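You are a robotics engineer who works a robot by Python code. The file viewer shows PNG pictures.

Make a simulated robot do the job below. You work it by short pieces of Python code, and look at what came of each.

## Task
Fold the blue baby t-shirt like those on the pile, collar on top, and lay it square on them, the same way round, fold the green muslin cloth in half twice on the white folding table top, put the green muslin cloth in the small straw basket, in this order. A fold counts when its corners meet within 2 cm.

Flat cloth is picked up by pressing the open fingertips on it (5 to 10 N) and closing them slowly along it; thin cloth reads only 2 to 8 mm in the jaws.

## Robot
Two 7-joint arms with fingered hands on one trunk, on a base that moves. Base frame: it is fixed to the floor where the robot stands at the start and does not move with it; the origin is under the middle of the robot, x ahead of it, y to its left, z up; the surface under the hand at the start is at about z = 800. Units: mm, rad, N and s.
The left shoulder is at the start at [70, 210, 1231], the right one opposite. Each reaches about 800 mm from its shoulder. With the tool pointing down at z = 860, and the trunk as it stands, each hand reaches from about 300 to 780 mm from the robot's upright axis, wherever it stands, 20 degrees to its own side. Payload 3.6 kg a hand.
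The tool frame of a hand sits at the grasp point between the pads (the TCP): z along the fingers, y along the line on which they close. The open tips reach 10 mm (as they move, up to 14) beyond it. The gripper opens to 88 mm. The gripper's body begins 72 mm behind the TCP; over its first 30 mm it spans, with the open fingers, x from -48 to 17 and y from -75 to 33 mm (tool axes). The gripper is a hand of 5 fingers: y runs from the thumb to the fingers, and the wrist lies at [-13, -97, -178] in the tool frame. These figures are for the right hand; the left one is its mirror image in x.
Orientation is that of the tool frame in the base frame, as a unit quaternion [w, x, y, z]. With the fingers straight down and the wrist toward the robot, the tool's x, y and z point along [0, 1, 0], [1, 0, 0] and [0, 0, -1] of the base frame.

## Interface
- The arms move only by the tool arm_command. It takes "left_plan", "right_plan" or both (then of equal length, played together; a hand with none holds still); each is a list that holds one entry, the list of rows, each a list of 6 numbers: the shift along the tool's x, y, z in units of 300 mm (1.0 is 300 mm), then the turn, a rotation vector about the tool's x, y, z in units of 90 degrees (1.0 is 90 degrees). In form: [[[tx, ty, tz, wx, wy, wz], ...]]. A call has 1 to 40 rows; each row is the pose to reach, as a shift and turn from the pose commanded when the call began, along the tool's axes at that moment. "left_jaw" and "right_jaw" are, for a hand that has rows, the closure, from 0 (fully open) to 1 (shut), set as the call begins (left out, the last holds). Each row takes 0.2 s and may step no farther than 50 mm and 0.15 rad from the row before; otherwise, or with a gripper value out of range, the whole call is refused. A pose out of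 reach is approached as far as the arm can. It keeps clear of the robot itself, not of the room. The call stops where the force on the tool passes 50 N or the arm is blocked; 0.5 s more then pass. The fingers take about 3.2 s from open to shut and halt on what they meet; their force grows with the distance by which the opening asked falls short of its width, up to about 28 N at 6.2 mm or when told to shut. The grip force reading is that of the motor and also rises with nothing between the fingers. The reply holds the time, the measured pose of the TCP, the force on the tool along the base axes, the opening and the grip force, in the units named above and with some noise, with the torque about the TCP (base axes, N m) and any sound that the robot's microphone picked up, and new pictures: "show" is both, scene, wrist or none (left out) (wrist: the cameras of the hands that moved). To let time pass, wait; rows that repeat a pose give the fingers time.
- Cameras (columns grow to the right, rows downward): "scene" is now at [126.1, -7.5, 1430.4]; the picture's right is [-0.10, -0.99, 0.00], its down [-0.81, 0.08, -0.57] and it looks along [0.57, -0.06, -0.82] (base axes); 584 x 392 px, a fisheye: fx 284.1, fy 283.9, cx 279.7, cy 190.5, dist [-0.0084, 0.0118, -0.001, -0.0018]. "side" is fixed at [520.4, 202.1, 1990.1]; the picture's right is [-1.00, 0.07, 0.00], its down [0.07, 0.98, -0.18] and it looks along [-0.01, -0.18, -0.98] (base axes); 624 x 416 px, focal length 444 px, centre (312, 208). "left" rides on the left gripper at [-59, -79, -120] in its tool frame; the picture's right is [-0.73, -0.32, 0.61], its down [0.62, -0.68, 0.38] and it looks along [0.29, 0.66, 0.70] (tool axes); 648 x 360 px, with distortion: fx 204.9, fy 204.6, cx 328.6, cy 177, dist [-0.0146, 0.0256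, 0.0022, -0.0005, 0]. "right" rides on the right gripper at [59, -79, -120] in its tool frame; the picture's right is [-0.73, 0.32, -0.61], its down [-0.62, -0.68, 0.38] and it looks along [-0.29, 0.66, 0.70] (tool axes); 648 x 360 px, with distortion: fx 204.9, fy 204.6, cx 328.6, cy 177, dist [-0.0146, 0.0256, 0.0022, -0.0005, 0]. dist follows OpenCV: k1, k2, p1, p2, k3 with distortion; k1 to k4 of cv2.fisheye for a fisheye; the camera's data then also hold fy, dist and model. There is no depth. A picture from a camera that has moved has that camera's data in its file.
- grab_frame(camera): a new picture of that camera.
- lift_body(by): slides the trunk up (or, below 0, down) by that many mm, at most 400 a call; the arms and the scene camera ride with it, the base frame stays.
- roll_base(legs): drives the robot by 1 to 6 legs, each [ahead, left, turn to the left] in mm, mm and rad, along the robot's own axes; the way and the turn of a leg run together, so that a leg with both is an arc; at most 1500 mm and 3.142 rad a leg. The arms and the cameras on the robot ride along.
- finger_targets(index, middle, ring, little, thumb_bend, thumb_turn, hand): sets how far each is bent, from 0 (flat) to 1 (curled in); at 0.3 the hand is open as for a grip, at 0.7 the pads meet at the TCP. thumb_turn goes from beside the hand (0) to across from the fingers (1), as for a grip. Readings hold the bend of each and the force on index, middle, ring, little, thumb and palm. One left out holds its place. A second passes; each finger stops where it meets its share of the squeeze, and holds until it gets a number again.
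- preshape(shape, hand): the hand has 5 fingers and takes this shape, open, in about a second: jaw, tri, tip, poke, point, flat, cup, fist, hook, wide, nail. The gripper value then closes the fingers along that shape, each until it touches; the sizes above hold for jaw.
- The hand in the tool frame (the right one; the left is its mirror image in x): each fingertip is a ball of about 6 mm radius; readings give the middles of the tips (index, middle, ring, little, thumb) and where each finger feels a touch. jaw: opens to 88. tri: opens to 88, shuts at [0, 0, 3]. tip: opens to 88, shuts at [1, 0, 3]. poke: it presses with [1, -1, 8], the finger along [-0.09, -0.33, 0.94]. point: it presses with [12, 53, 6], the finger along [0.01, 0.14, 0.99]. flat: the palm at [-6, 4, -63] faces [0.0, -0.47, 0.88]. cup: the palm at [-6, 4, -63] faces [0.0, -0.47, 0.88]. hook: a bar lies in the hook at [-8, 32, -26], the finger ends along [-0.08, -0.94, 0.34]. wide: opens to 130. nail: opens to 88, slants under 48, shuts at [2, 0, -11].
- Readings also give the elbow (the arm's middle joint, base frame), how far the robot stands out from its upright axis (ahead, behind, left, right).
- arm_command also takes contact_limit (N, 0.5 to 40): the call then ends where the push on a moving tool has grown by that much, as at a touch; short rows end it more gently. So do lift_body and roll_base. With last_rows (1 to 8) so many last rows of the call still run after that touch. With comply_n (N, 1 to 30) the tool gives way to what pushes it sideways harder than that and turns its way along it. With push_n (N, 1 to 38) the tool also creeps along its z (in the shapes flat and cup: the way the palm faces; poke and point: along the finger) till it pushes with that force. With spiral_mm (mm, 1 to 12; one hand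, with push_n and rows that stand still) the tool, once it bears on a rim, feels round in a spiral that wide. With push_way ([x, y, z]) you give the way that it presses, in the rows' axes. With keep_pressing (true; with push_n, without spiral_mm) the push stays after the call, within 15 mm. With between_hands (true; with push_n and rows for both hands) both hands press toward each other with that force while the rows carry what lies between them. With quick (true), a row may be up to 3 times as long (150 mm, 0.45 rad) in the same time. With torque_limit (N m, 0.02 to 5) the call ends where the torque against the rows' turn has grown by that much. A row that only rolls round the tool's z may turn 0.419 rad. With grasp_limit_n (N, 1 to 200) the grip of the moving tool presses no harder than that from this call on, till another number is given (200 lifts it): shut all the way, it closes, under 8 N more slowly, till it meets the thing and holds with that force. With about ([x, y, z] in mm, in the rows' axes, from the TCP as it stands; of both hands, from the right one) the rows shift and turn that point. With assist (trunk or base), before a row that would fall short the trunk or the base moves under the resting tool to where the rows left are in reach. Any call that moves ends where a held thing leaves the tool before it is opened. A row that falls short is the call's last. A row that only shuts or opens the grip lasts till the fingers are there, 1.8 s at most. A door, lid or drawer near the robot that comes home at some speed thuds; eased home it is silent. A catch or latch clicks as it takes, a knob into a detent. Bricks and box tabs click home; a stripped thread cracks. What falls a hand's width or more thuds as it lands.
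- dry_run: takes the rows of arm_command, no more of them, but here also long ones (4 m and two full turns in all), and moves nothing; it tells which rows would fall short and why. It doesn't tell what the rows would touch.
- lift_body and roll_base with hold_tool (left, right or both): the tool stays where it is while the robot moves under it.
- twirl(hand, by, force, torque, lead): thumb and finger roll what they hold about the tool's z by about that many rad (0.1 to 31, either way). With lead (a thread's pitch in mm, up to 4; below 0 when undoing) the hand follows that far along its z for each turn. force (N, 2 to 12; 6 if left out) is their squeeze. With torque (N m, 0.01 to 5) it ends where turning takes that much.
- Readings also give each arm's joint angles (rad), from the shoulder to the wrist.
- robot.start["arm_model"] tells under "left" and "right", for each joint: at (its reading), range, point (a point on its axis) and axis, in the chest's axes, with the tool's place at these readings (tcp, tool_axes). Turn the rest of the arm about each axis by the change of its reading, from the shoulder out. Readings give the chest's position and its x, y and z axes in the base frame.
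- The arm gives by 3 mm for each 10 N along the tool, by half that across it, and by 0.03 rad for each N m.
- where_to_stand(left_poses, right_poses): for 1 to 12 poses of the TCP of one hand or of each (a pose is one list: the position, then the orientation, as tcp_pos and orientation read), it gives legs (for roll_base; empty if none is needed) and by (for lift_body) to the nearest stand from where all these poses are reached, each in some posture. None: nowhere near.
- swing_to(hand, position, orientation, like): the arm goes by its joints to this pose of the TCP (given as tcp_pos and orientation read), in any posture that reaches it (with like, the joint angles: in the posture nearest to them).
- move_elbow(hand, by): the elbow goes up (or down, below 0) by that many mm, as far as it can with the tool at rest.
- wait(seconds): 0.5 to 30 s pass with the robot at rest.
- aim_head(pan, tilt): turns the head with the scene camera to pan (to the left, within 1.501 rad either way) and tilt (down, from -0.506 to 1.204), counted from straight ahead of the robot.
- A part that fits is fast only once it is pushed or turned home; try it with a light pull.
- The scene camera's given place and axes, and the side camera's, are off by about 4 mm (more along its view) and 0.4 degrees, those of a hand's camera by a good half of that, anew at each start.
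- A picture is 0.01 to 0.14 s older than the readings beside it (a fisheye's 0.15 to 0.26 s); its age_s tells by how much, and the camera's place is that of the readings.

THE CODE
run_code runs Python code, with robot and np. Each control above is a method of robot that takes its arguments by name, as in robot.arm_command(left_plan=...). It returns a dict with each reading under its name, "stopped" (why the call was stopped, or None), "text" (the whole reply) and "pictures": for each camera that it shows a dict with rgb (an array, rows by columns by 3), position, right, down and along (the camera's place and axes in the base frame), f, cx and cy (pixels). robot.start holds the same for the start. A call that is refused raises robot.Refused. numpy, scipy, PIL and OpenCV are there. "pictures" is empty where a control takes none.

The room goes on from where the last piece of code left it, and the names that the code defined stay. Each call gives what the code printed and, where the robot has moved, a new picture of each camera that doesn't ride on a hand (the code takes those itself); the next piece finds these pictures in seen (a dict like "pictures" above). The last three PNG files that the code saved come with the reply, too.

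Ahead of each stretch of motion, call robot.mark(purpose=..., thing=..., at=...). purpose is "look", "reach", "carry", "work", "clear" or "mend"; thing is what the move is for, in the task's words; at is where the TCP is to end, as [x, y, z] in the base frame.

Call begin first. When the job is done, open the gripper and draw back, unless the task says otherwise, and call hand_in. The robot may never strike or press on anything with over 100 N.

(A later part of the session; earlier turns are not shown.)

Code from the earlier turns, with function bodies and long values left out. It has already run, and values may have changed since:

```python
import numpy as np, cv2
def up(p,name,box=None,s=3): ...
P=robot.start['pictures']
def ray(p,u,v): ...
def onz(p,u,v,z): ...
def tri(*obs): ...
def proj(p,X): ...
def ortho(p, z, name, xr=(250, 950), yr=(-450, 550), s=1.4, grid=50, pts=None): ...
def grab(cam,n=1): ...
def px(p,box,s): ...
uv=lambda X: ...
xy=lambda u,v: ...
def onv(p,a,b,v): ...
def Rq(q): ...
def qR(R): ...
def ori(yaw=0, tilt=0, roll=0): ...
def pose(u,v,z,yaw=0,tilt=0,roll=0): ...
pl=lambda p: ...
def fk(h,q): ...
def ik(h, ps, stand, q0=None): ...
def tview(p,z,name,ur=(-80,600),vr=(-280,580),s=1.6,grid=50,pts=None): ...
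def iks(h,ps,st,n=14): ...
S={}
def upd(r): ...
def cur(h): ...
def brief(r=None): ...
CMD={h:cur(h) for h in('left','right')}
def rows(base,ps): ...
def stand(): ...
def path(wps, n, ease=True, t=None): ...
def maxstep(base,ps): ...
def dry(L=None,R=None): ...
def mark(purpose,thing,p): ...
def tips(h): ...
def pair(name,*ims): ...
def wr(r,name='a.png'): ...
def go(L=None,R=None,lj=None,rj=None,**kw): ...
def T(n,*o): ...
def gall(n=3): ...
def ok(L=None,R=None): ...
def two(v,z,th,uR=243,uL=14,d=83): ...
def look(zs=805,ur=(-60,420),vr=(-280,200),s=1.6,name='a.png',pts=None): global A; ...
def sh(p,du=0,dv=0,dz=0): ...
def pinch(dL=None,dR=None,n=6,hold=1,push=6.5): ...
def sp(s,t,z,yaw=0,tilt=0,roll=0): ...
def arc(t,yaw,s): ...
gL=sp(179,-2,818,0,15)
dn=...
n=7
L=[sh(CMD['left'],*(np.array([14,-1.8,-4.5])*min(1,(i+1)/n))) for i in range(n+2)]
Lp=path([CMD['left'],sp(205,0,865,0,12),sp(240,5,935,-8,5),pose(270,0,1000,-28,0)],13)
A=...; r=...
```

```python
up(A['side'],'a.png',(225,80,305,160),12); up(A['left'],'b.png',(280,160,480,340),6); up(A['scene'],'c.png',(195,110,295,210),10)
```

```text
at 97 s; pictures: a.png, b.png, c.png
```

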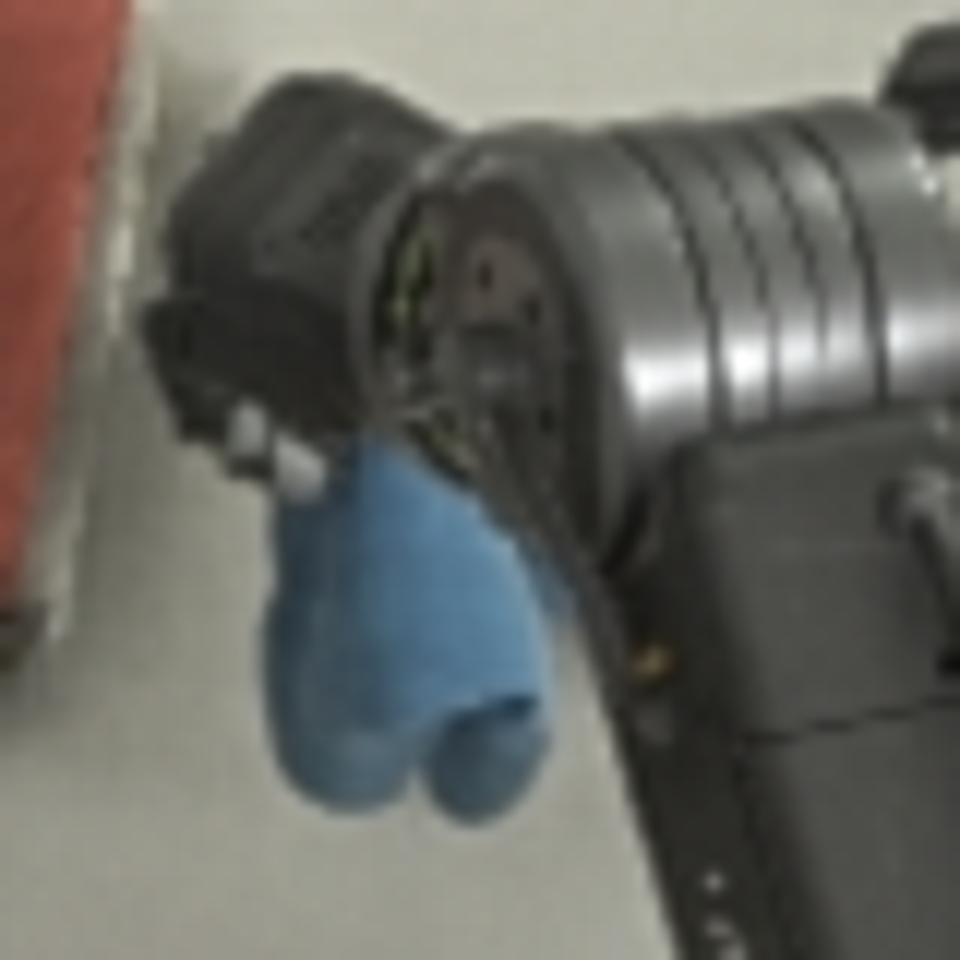

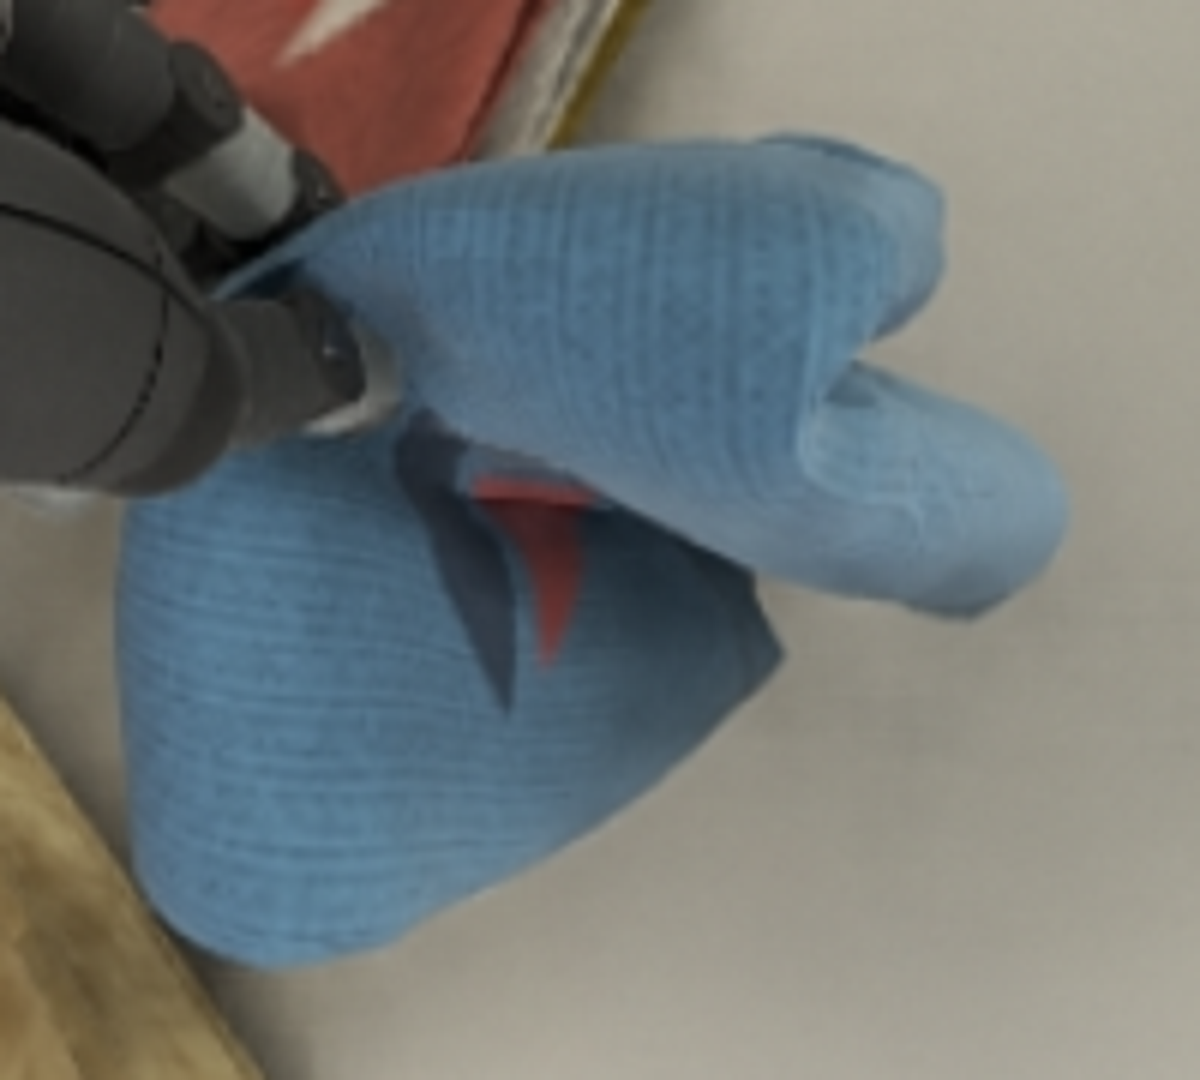

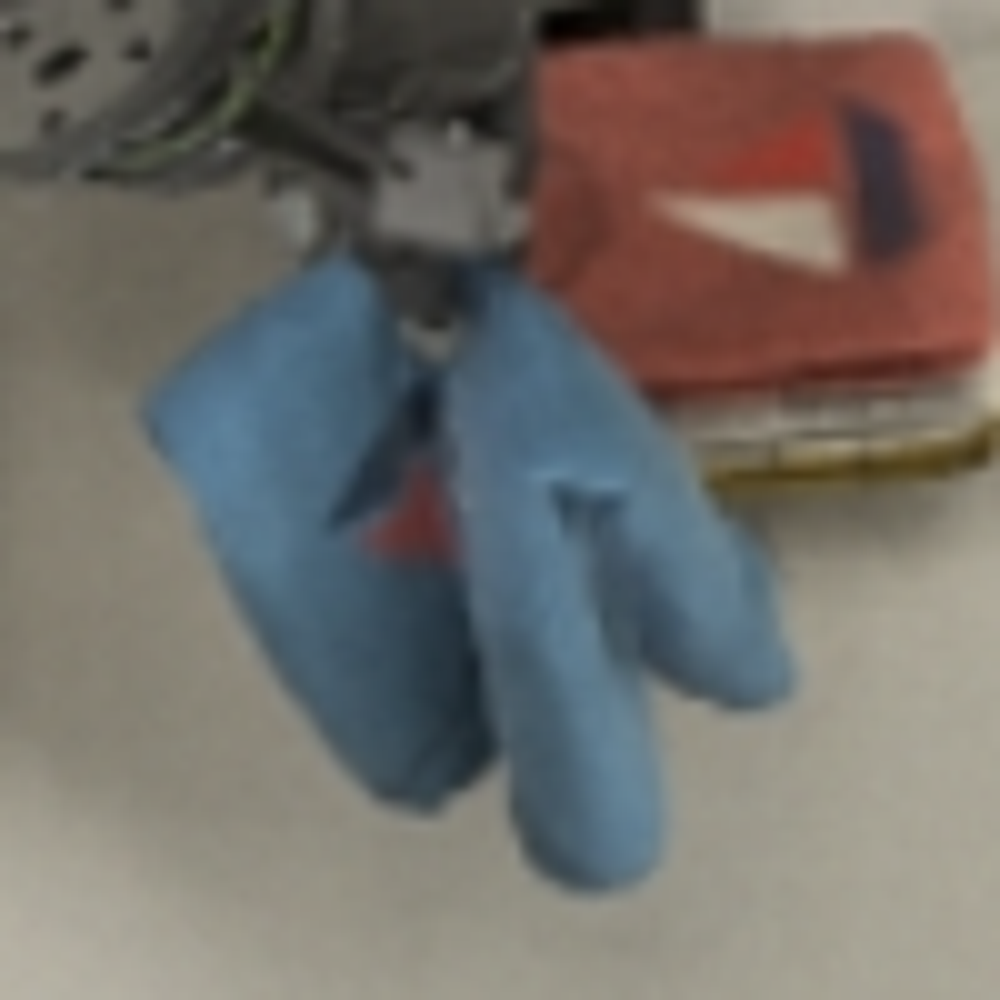

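```python
sd=px(A['side'],(225,80),12); lf=px(A['left'],(280,160),6); sc=px(A['scene'],(195,110),10); rt=px(A['right'],(0,0),2)
T('foldR',lf(805,440),sc(560,482)); T('foldL',lf(200,940),sc(142,420),sd(520,705))
T('shL',lf(785,655),sc(430,808)); T('shR',lf(1000,595),sc(590,885),rt(440,232)); T('hemR',lf(900,165),sc(770,700),rt(530,252)); T('hull',lf(508,715),sc(332,530))
for h,ps in [('left',pose(510,-135,870,-95)),('left',pose(455,-135,870,-90))]:
  for st in [(-150,80,-30,1111),(-185,45,-25,1171),(-170,70,-25,1131)]:
    print(h,st,ik(h,ps,st,S['left_joint angles'])[1:],ik('right',pose(400,-135,870,-50),st,S['right_joint angles']))
```

```text
foldR [216.  -22.4] 999.1 [5.0, 5.0]
foldL [243.2  62.4] 998.2 [3.3, 2.3, 5.5]
shL [256.3  19.3] 834.1 [0.6, 0.6]
shR [232.9 -18.3] 826.4 [6.1, 3.1, 3.5]
hemR [261.1 -72.5] 869.5 [8.9, 5.0, 4.1]
hull [242.7  28. ] 962.9 [2.9, 2.9]
left (-150, 80, -30, 1111) (0.0, (np.float64(299.0), np.float64(138.0), 1039)) (array([ 1.62823122, -0.11730239, -1.88843655,  1.15318746,  1.10001292,
       -1.36372   ,  1.74607144]), 0.0, (np.float64(96.0), np.float64(-231.0), 1120))
left (-185, 45, -25, 1171) (21.1, (np.float64(241.0), np.float64(86.0), 1109)) (array([ 1.45114235, -0.20029665, -1.87243519,  0.88977895,  0.98708113,
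       -1.31842721,  1.71659524]), 0.0, (np.float64(89.0), np.float64(-217.0), 1128))
left (-170, 70, -25, 1131) (14.0, (np.float64(253.0), np.float64(97.0), 1089)) (array([ 1.57370892, -0.06872475, -1.88535051,  1.11218082,  1.05680189,
       -1.36372   ,  1.76059695]), 0.0, (np.float64(98.0), np.float64(-233.0), 1124))
left (-150, 80, -30, 1111) (0.0, (np.float64(304.0), np.float64(202.0), 1012)) (array([ 1.62823122, -0.11730239, -1.88843655,  1.15318746,  1.10001292,
       -1.36372   ,  1.74607144]), 0.0, (np.float64(96.0), np.float64(-231.0), 1120))
left (-185, 45, -25, 1171) (0.0, (np.float64(246.0), np.float64(153.0), 1058)) (array([ 1.45114235, -0.20029665, -1.87243519,  0.88977895,  0.98708113,
       -1.31842721,  1.71659524]), 0.0, (np.float64(89.0), np.float64(-217.0), 1128))
left (-170, 70, -25, 1131) (0.0, (np.float64(265.0), np.float64(173.0), 1032)) (array([ 1.57370892, -0.06872475, -1.88535051,  1.11218082,  1.05680189,
       -1.36372   ,  1.76059695]), 0.0, (np.float64(98.0), np.float64(-233.0), 1124))
at 97 s; pictures: none, as the robot has not moved
```

```python
st=stand()
for h,ps in [('right',pose(135,-50,818,15,15)),('left',pose(150,55,818,-30,15)),('right',pose(300,-70,1000,15,0)),('left',pose(320,35,1000,-30,0))]:
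    q,e,el=ik(h,ps,st,S[h+'_joint angles']); print(h,q.round(2),e,el)
for st in [(-150,80,-30,1131),(-160,90,-35,1131),(-170,100,-40,1131),(-150,110,-40,1171)]:
    print(st)
    for h,ps in [('left',pose(507,-150,870,-110,0)),('left',pose(507,-120,870,-110,-10)),('right',pose(403,-120,870,-65,-10)),('right',pose(403,60,1020,-65,0)),('left',pose(507,60,1020,-110,0))]:
        q,e,el=ik(h,ps,st,S[h+'_joint angles']); print('  ',h,q.round(2),e,[int(x) for x in el])
up(P['side'],'a.png',(460,40,624,260),5); up(A['side'],'b.png',(420,0,624,220),5)
```

```text
right [ 1.1   0.46 -2.02  1.95 -0.08 -1.27  1.83] 0.0 (np.float64(27.0), np.float64(-361.0), 1092)
left [ 0.48  0.82 -1.2   1.98  0.04 -0.71  0.93] 0.0 (np.float64(-116.0), np.float64(376.0), 1034)
right [ 1.72  0.41 -1.95  1.59  1.09 -0.9   1.18] 0.0 (np.float64(66.0), np.float64(-347.0), 1266)
left [ 1.22  0.52 -1.22  1.49  1.02 -1.11  0.4 ] 0.0 (np.float64(37.0), np.float64(300.0), 1146)
(-150, 80, -30, 1131)
   left [ 1.37  0.09 -0.8   0.2   1.44 -1.34 -1.44] 12.5 [282, 83, 1089]
   left [ 1.43  0.11 -1.28  0.2   1.73 -1.36 -1.38] 4.6 [281, 80, 1096]
   right [ 1.62 -0.27 -1.99  0.84  1.42 -1.36  1.78] 0.0 [107, -186, 1134]
   right [ 2.02 -0.35 -1.85  1.19  1.55 -1.36  2.09] 73.3 [89, -148, 1245]
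   left [ 1.92  0.84 -2.01  1.03  2.48 -1.36 -1.33] 0.0 [305, 303, 1197]
(-160, 90, -35, 1131)
   left [ 1.36  0.19 -0.8   0.2   1.46 -1.35 -1.44] 9.5 [285, 80, 1089]
   left [ 1.43  0.21 -1.38  0.2   1.85 -1.36 -1.39] 1.5 [284, 78, 1096]
   right [ 1.52 -0.35 -1.82  0.71  1.24 -1.36  1.67] 12.0 [78, -172, 1111]
   right [ 1.93 -0.35 -1.75  1.2   1.4  -1.36  2.05] 89.9 [65, -162, 1226]
   left [ 1.96  0.94 -2.05  1.06  2.47 -1.36 -1.33] 0.0 [306, 305, 1196]
(-170, 100, -40, 1131)
   left [ 1.36  0.28 -0.81  0.2   1.49 -1.36 -1.45] 6.9 [287, 76, 1089]
   left [ 1.4   0.36 -1.3   0.34  1.78 -1.36 -1.32] 0.1 [295, 92, 1091]
   right [ 1.42 -0.35 -1.61  0.77  0.98 -1.36  1.62] 35.3 [42, -179, 1090]
   right [ 1.85 -0.35 -1.65  1.23  1.25 -1.36  2.01] 108.7 [37, -175, 1205]
   left [ 2.03  1.04 -2.14  1.07  2.47 -1.36 -1.33] 0.0 [305, 304, 1197]
(-150, 110, -40, 1171)
   left [ 1.29  0.25 -0.76  0.2   1.44 -1.31 -1.46] 2.9 [299, 80, 1108]
   left [ 1.22  0.37 -0.91  0.52  1.41 -1.36 -1.23] 0.0 [312, 116, 1089]
   right [ 1.33 -0.35 -1.6   0.74  0.9  -1.36  1.62] 22.6 [58, -166, 1105]
   right [ 1.79 -0.35 -1.71  1.26  1.23 -1.36  2.05] 94.9 [60, -168, 1228]
   left [ 1.62  1.14 -1.56  1.23  2.16 -1.36 -1.18] 0.0 [326, 332, 1180]
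at 97 s; pictures: a.png, b.png
```

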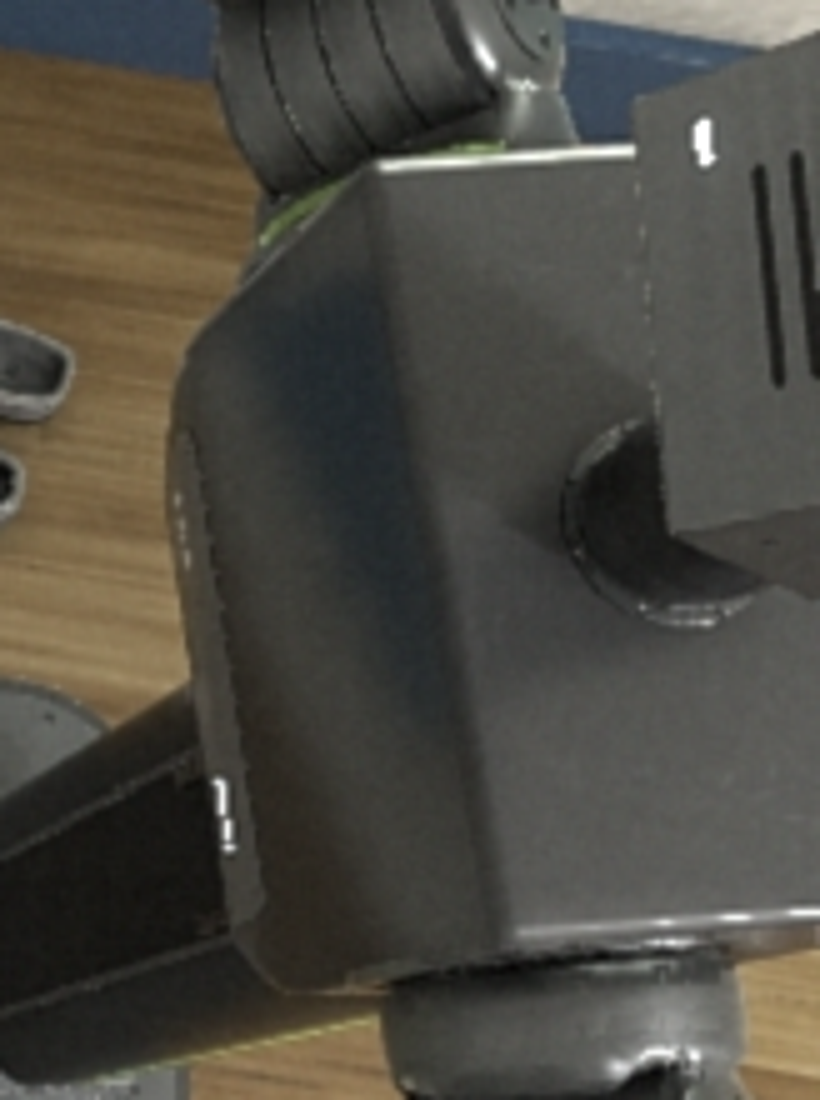

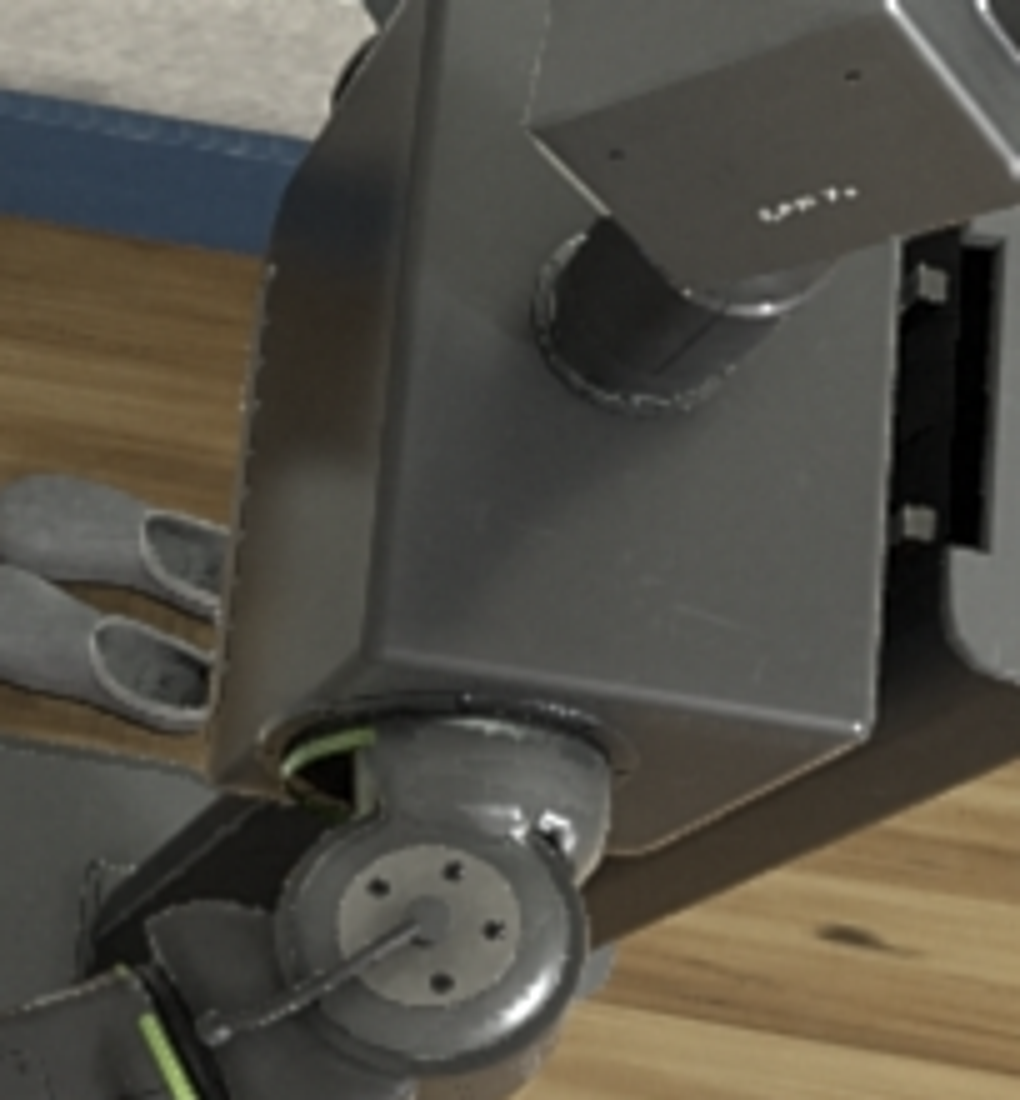

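```python
Lw=[CMD['left'],pose(230,-75,1008,-62,0),pose(202,-135,992,-92,0),pose(200,-65,970,-94,3),pose(200,0,925,-94,8),pose(200,55,868,-92,13),pose(200,115,826,-90,15)]
Lp=path(Lw,30,t=[0,170,330,410,490,570,650])
Rp=path([CMD['right'],pose(215,-320,965,70),pose(225,-300,960,75)],30,t=[0,1,2.6])
if ok(Lp,Rp):
    mark('mend','blue baby t-shirt',Lp[-1])
    r=go(Lp,Rp); look(ur=(40,380),vr=(-160,220),s=2); up(A['right'],'b.png',None,2); up(A['left'],'c.png',None,2)
```

```text
stopped: None clock 104.5
left [200.7 115.4] 823.7 yaw -90 w 0.0 gf 27.6 F [0.1, -1.2, -0.1] ff [0.0, 0.0, 0.1, 0.0, 0.0, 0.0] q [0.72, 0.71, -1.01, 1.26, 1.95, -1.08, -1.5] elb [-53.4 351.6] 1055.0
right [ 225.3 -300.7] 957.3 yaw 75 w 35.6 gf 0.1 F [-0.1, -0.1, 0.5] ff [0.0, 0.0, 0.0, 0.0, 0.0, 0.0] q [1.62, 1.04, -1.94, 1.54, 2.22, -0.87, -1.13] elb [ -47.  -501.6] 1230.0
at 104 s; pictures: scene, side, a.png, b.png, c.png
```

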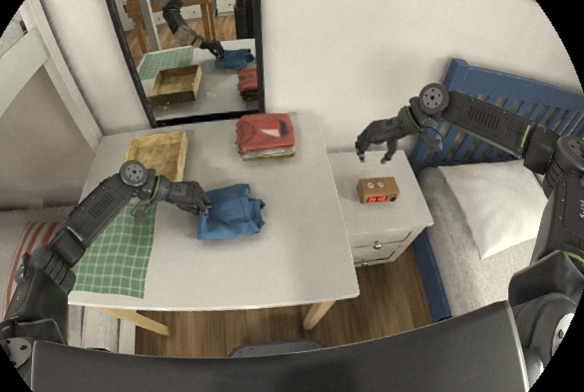

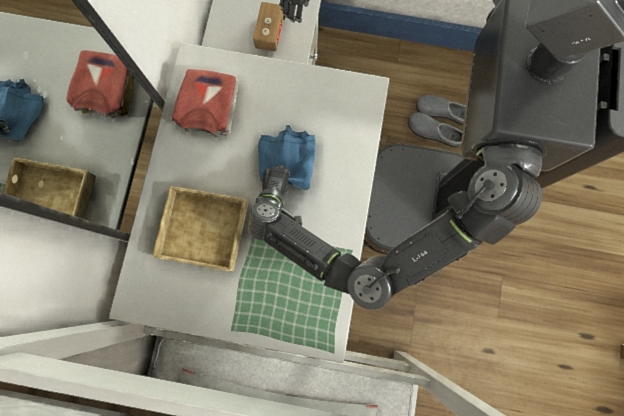

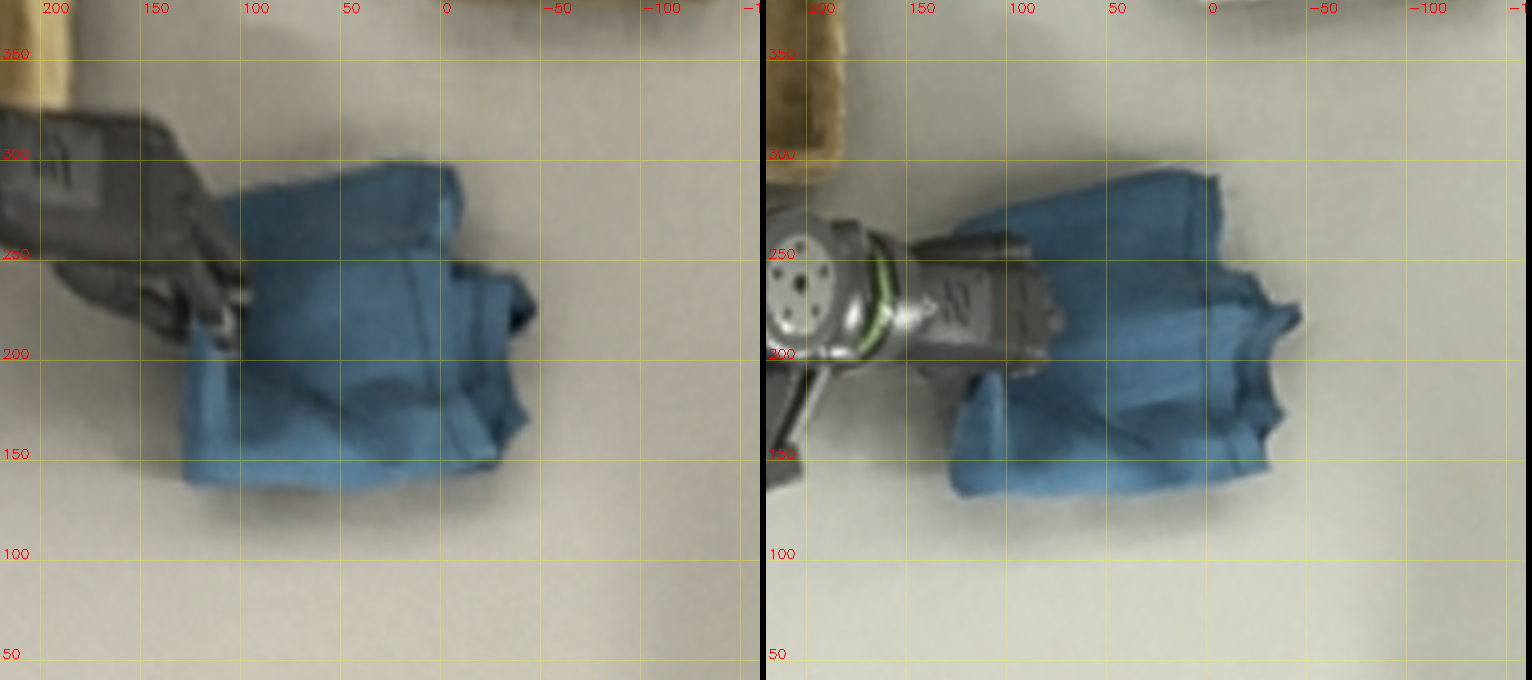

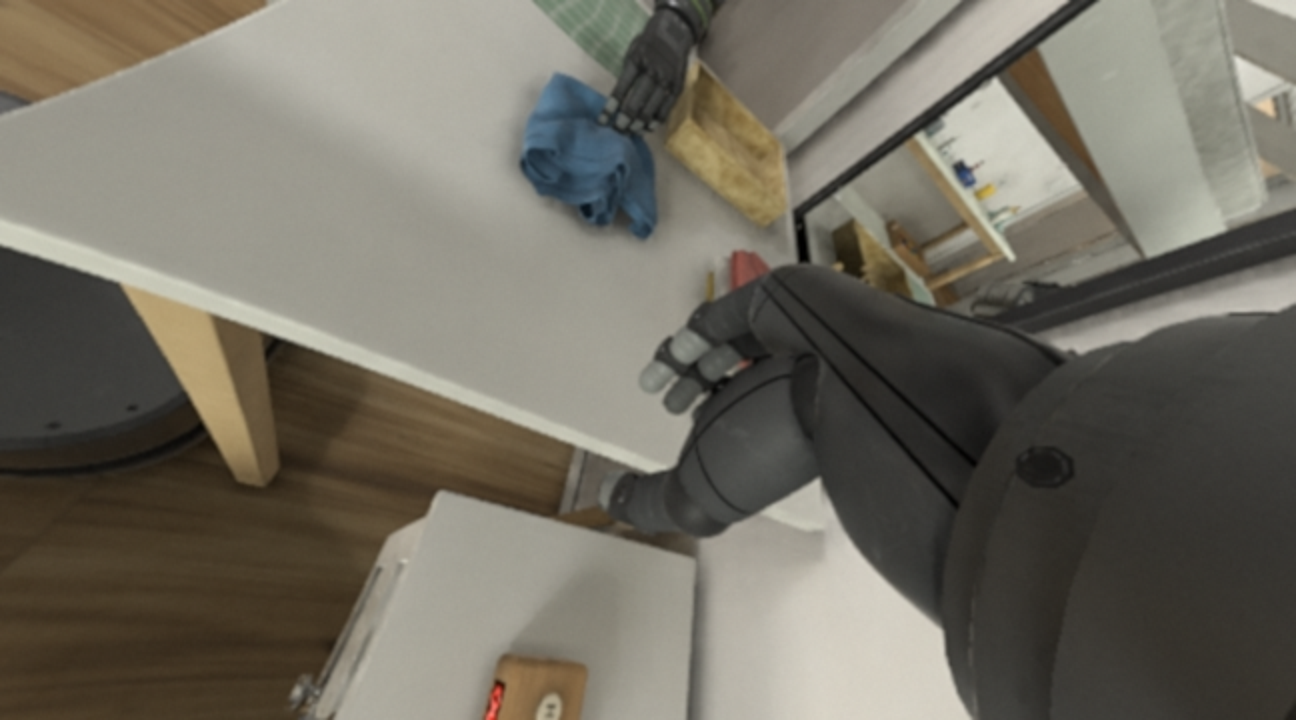

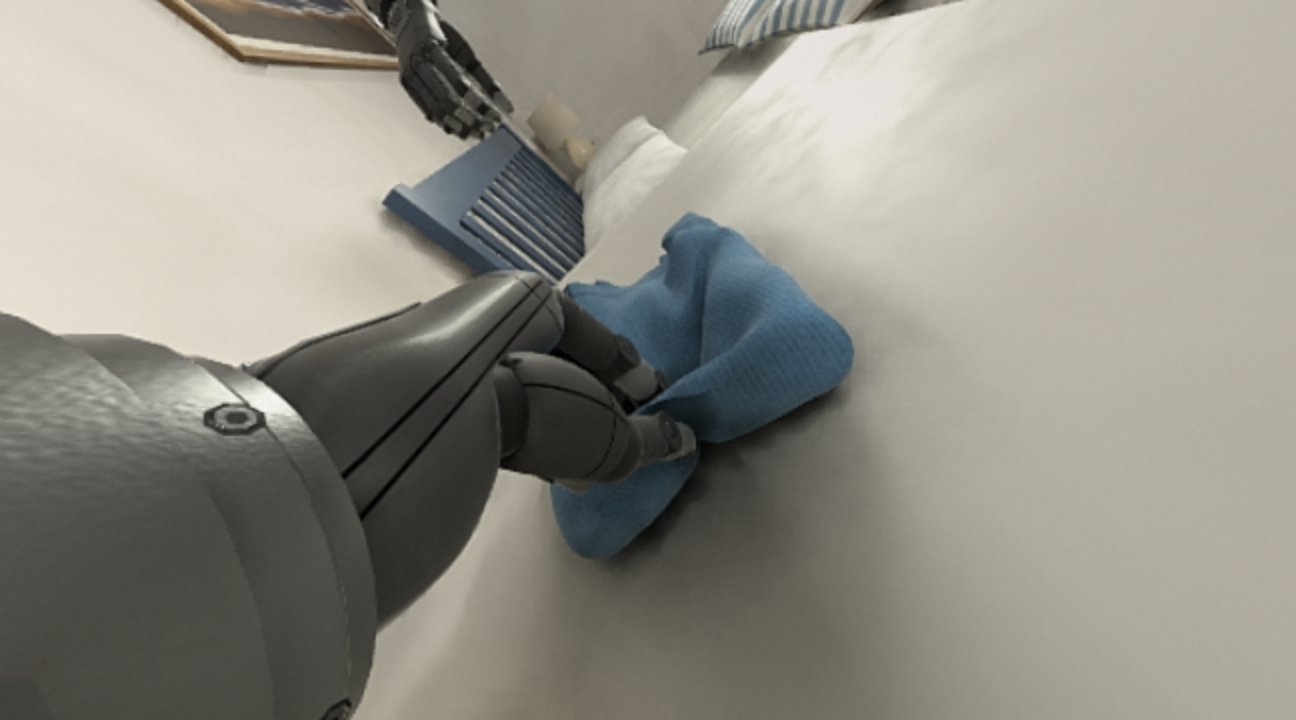

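```python
up(A['right'],'a.png',(245,25,345,130),10); up(A['side'],'b.png',(245,115,325,200),12); up(A['scene'],'c.png',(185,170,280,250),11)
```

```text
at 104 s; pictures: a.png, b.png, c.png
```

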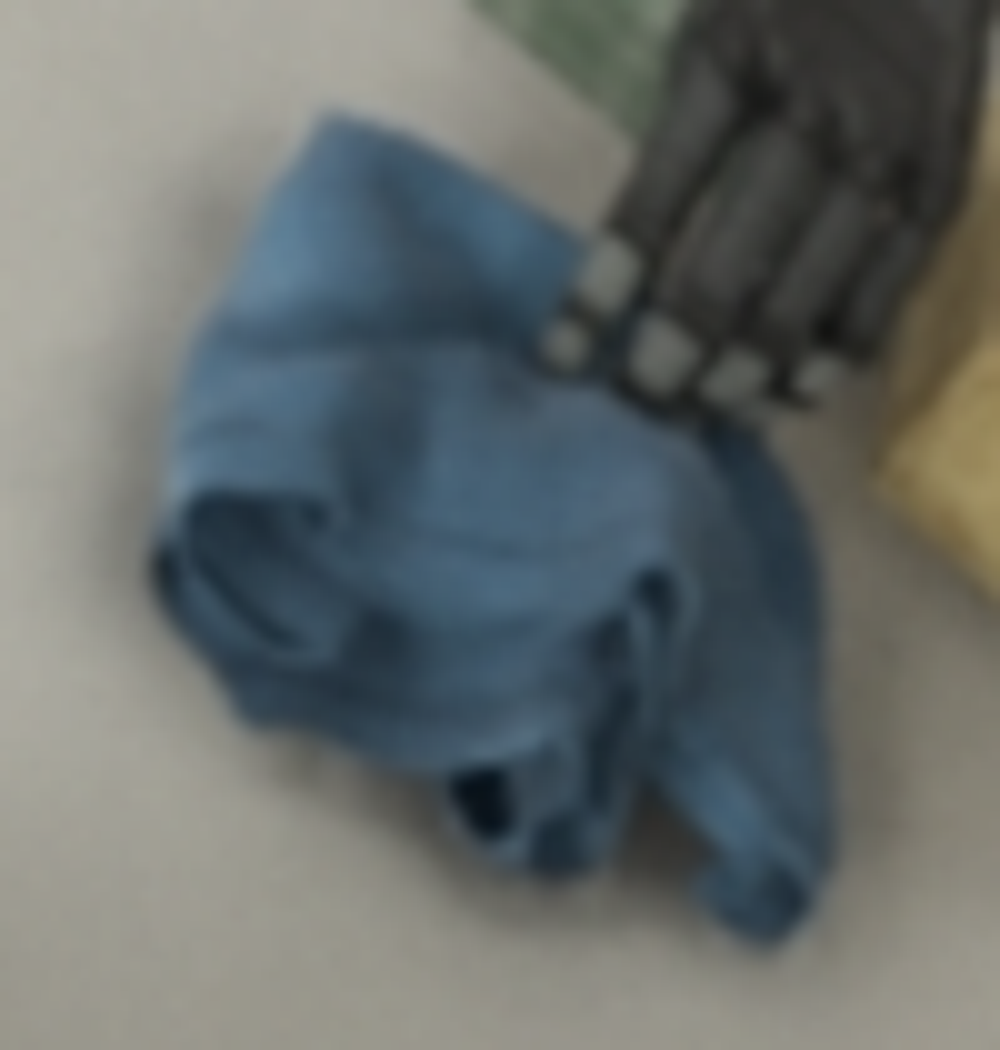

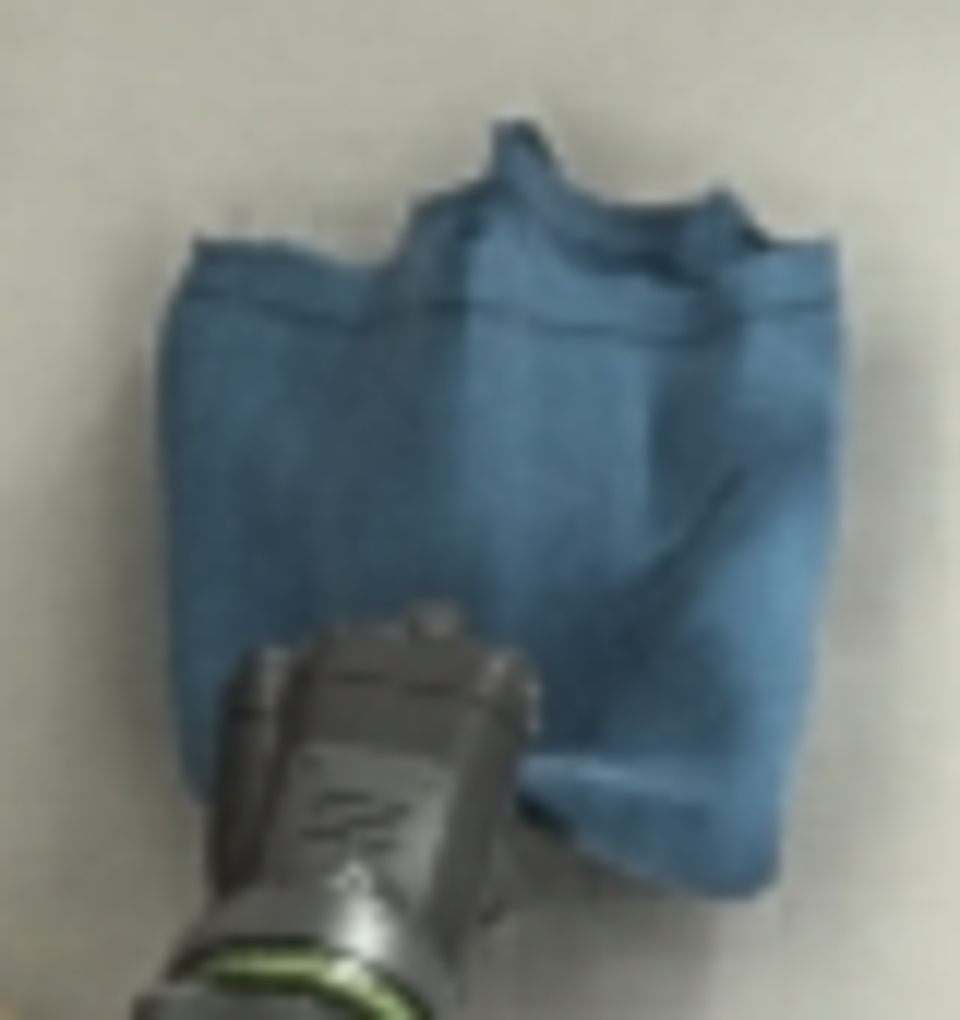

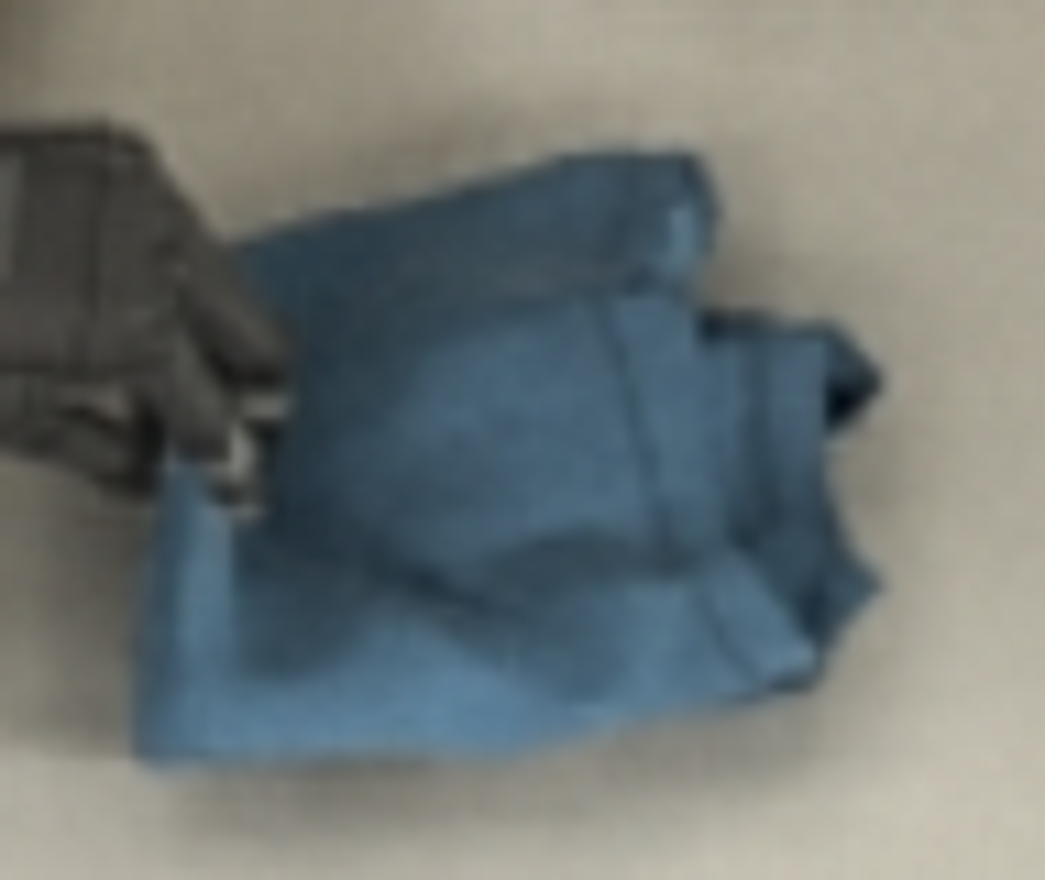

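```python
Lp=path([CMD['left'],pose(200,130,821,-90,18)],6,ease=False); Lp+=path([Lp[-1],pose(203,138,860,-90,17),pose(255,135,895,-90,15)],8)
Rp=path([CMD['right'],pose(170,-120,940,85,-5),pose(142,60,900,90,-12)],14)
if ok(Lp,Rp):
    mark('mend','blue baby t-shirt',Lp[-1])
    r=go(Lp,Rp,0.52,0.52); look(ur=(40,380),vr=(-160,220),s=2); up(A['right'],'b.png',None,2); up(A['left'],'c.png',None,2)
```

```text
left off the last row by 3.1
right off the last row by 3.2
stopped: None clock 108.6
left [256.2 135.9] 892.3 yaw -90 w 42.4 gf 0.0 F [-0.2, -0.5, -0.8] ff [0.1, 0.0, 0.0, 0.0, 0.0, 0.0] q [0.91, 0.66, -0.98, 1.1, 1.96, -1.26, -1.46] elb [-16.3 339.3] 1085.0
right [142.5  59.5] 896.9 yaw 90 w 42.4 gf 0.0 F [-0.2, 0.4, 0.6] ff [0.1, 0.0, 0.0, 0.1, 0.0, 0.0] q [1.61, 0.08, -2.07, 1.52, 1.76, -0.65, -0.24] elb [  81.1 -248.7] 1229.0
at 109 s; pictures: scene, side, a.png, b.png, c.png
```

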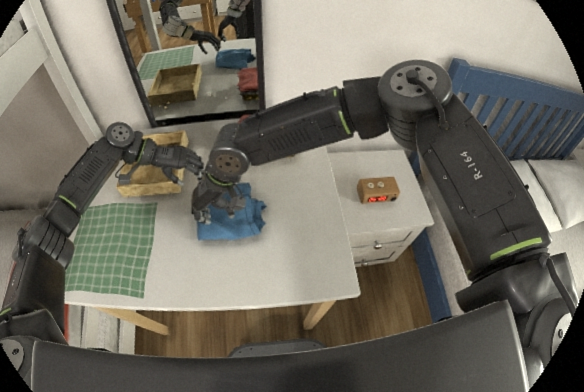

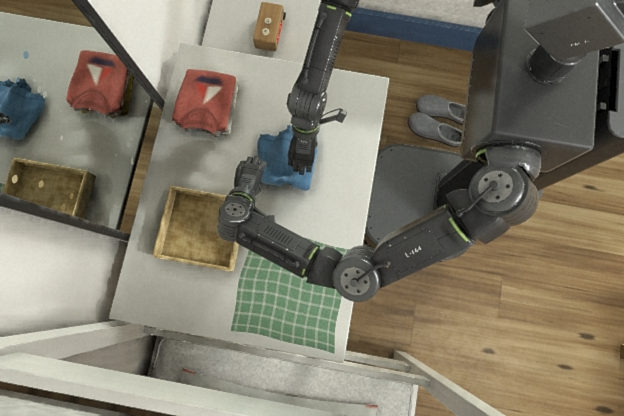

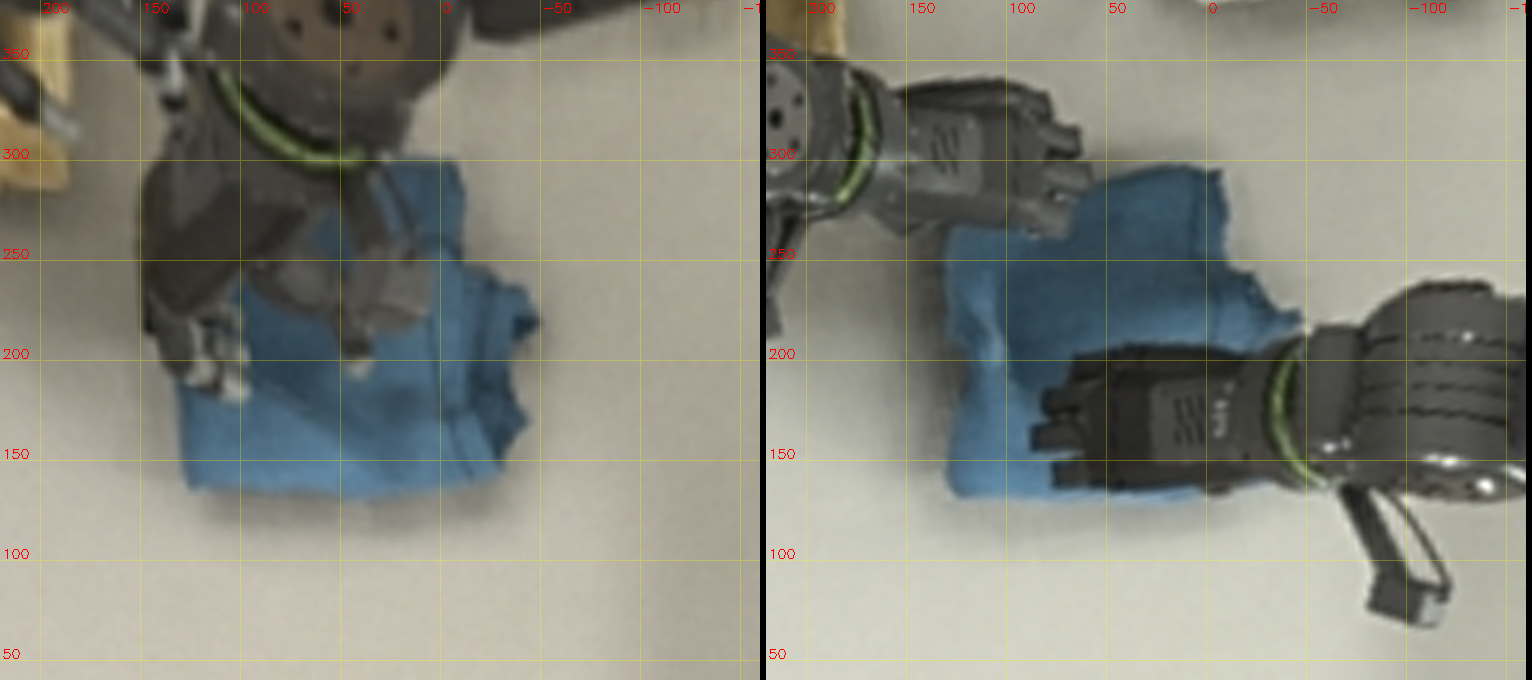

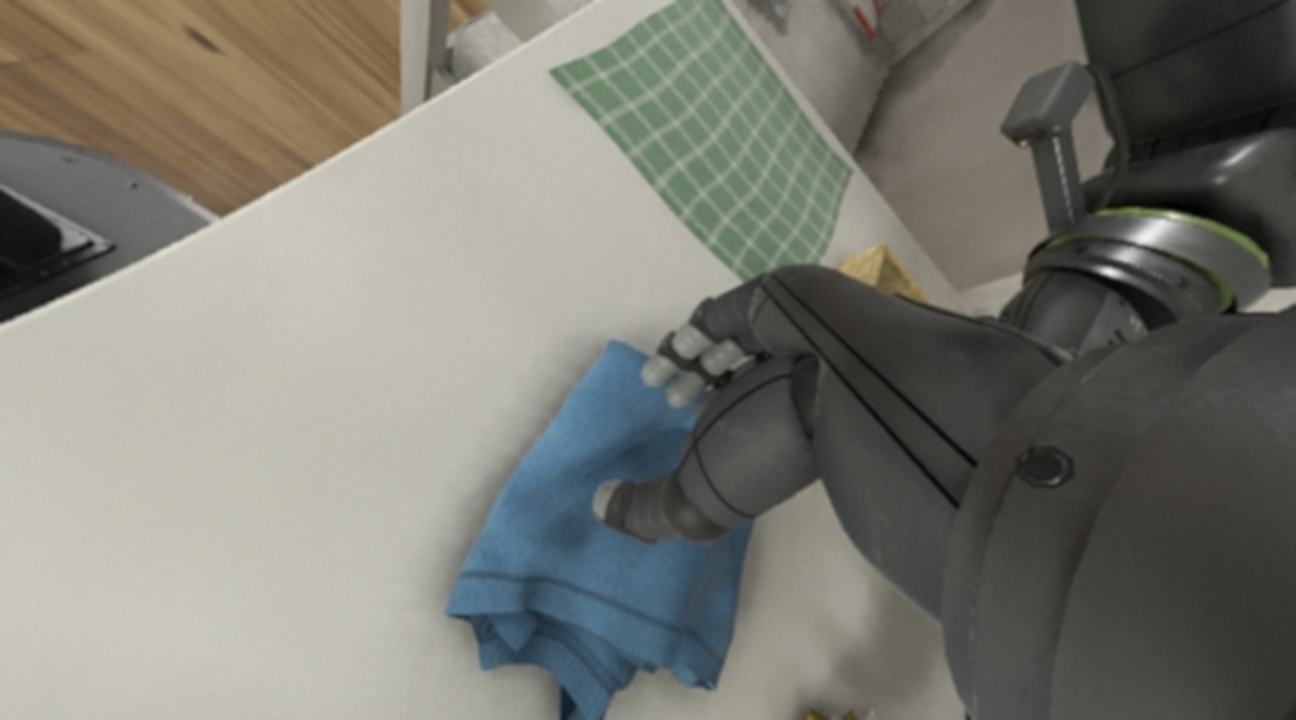

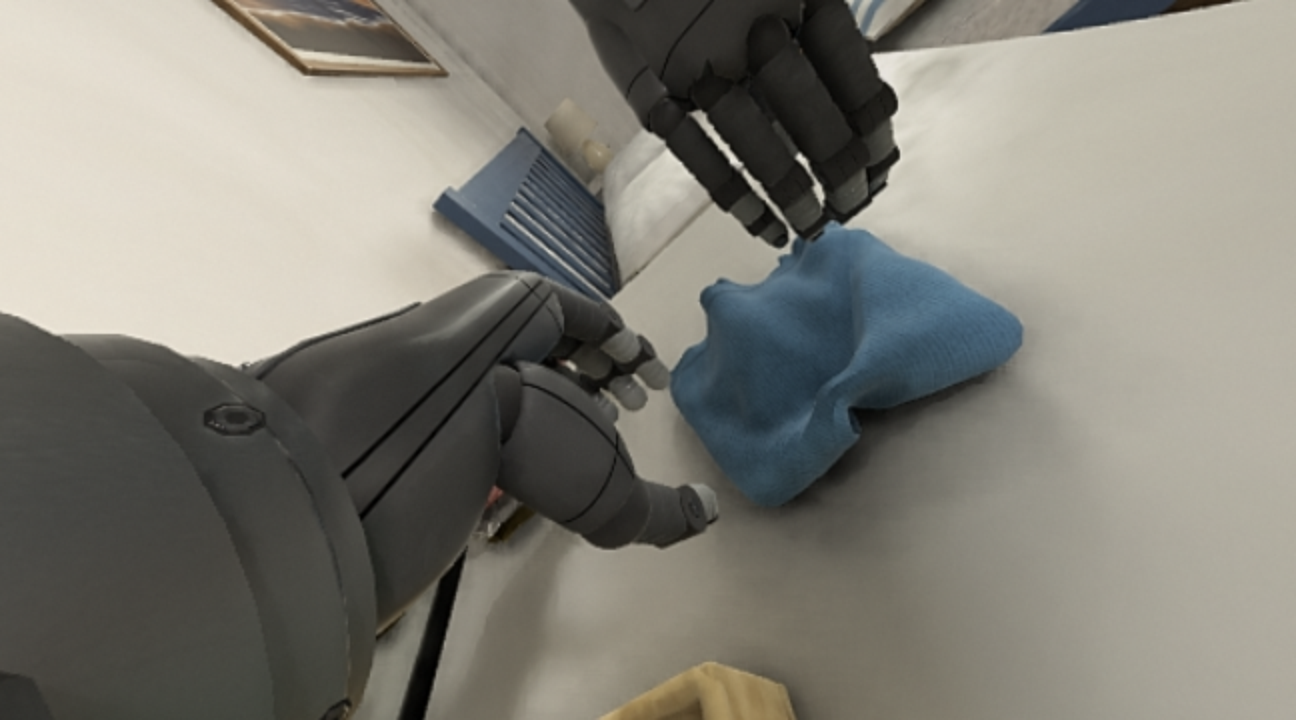

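```python
lf=px(A['left'],(0,0),2)
T('basket near-right rim',lf(708,664),(P['side'],246.5,200.2))
for z in (850,860,870): print(z,[uv(onz(P['side'],*q,z)).tolist() for q in [(247,199.5),(169.5,186),(153.5,256.5),(233.5,271)]],[uv(onz(P['scene'],*q,z)).tolist() for q in [(277.5,147.5),(285.5,104),(229,101.5),(213.5,143)]])
pair('a.png',tview(A['left'],812,None,(100,330),(40,230),3.5,20),tview(A['side'],812,None,(100,330),(40,230),3.5,20))
```

```text
basket near-right rim [283.4 195. ] 860.1 [0.4, 0.4]
850 [[284.5, 191.6], [493.1, 191.7], [490.2, 379.4], [280.9, 379.7]] [[292.4, 181.1], [495.6, 184.7], [487.5, 376.7], [287.0, 369.4]]
860 [[282.7, 193.3], [489.4, 193.4], [486.5, 379.6], [279.1, 379.8]] [[283.0, 179.6], [482.7, 183.2], [474.7, 371.9], [277.6, 364.6]]
870 [[280.8, 195.1], [485.8, 195.2], [482.9, 379.7], [277.3, 379.9]] [[273.5, 178.2], [469.7, 181.7], [461.8, 367.0], [268.3, 359.9]]
at 109 s; pictures: a.png
```

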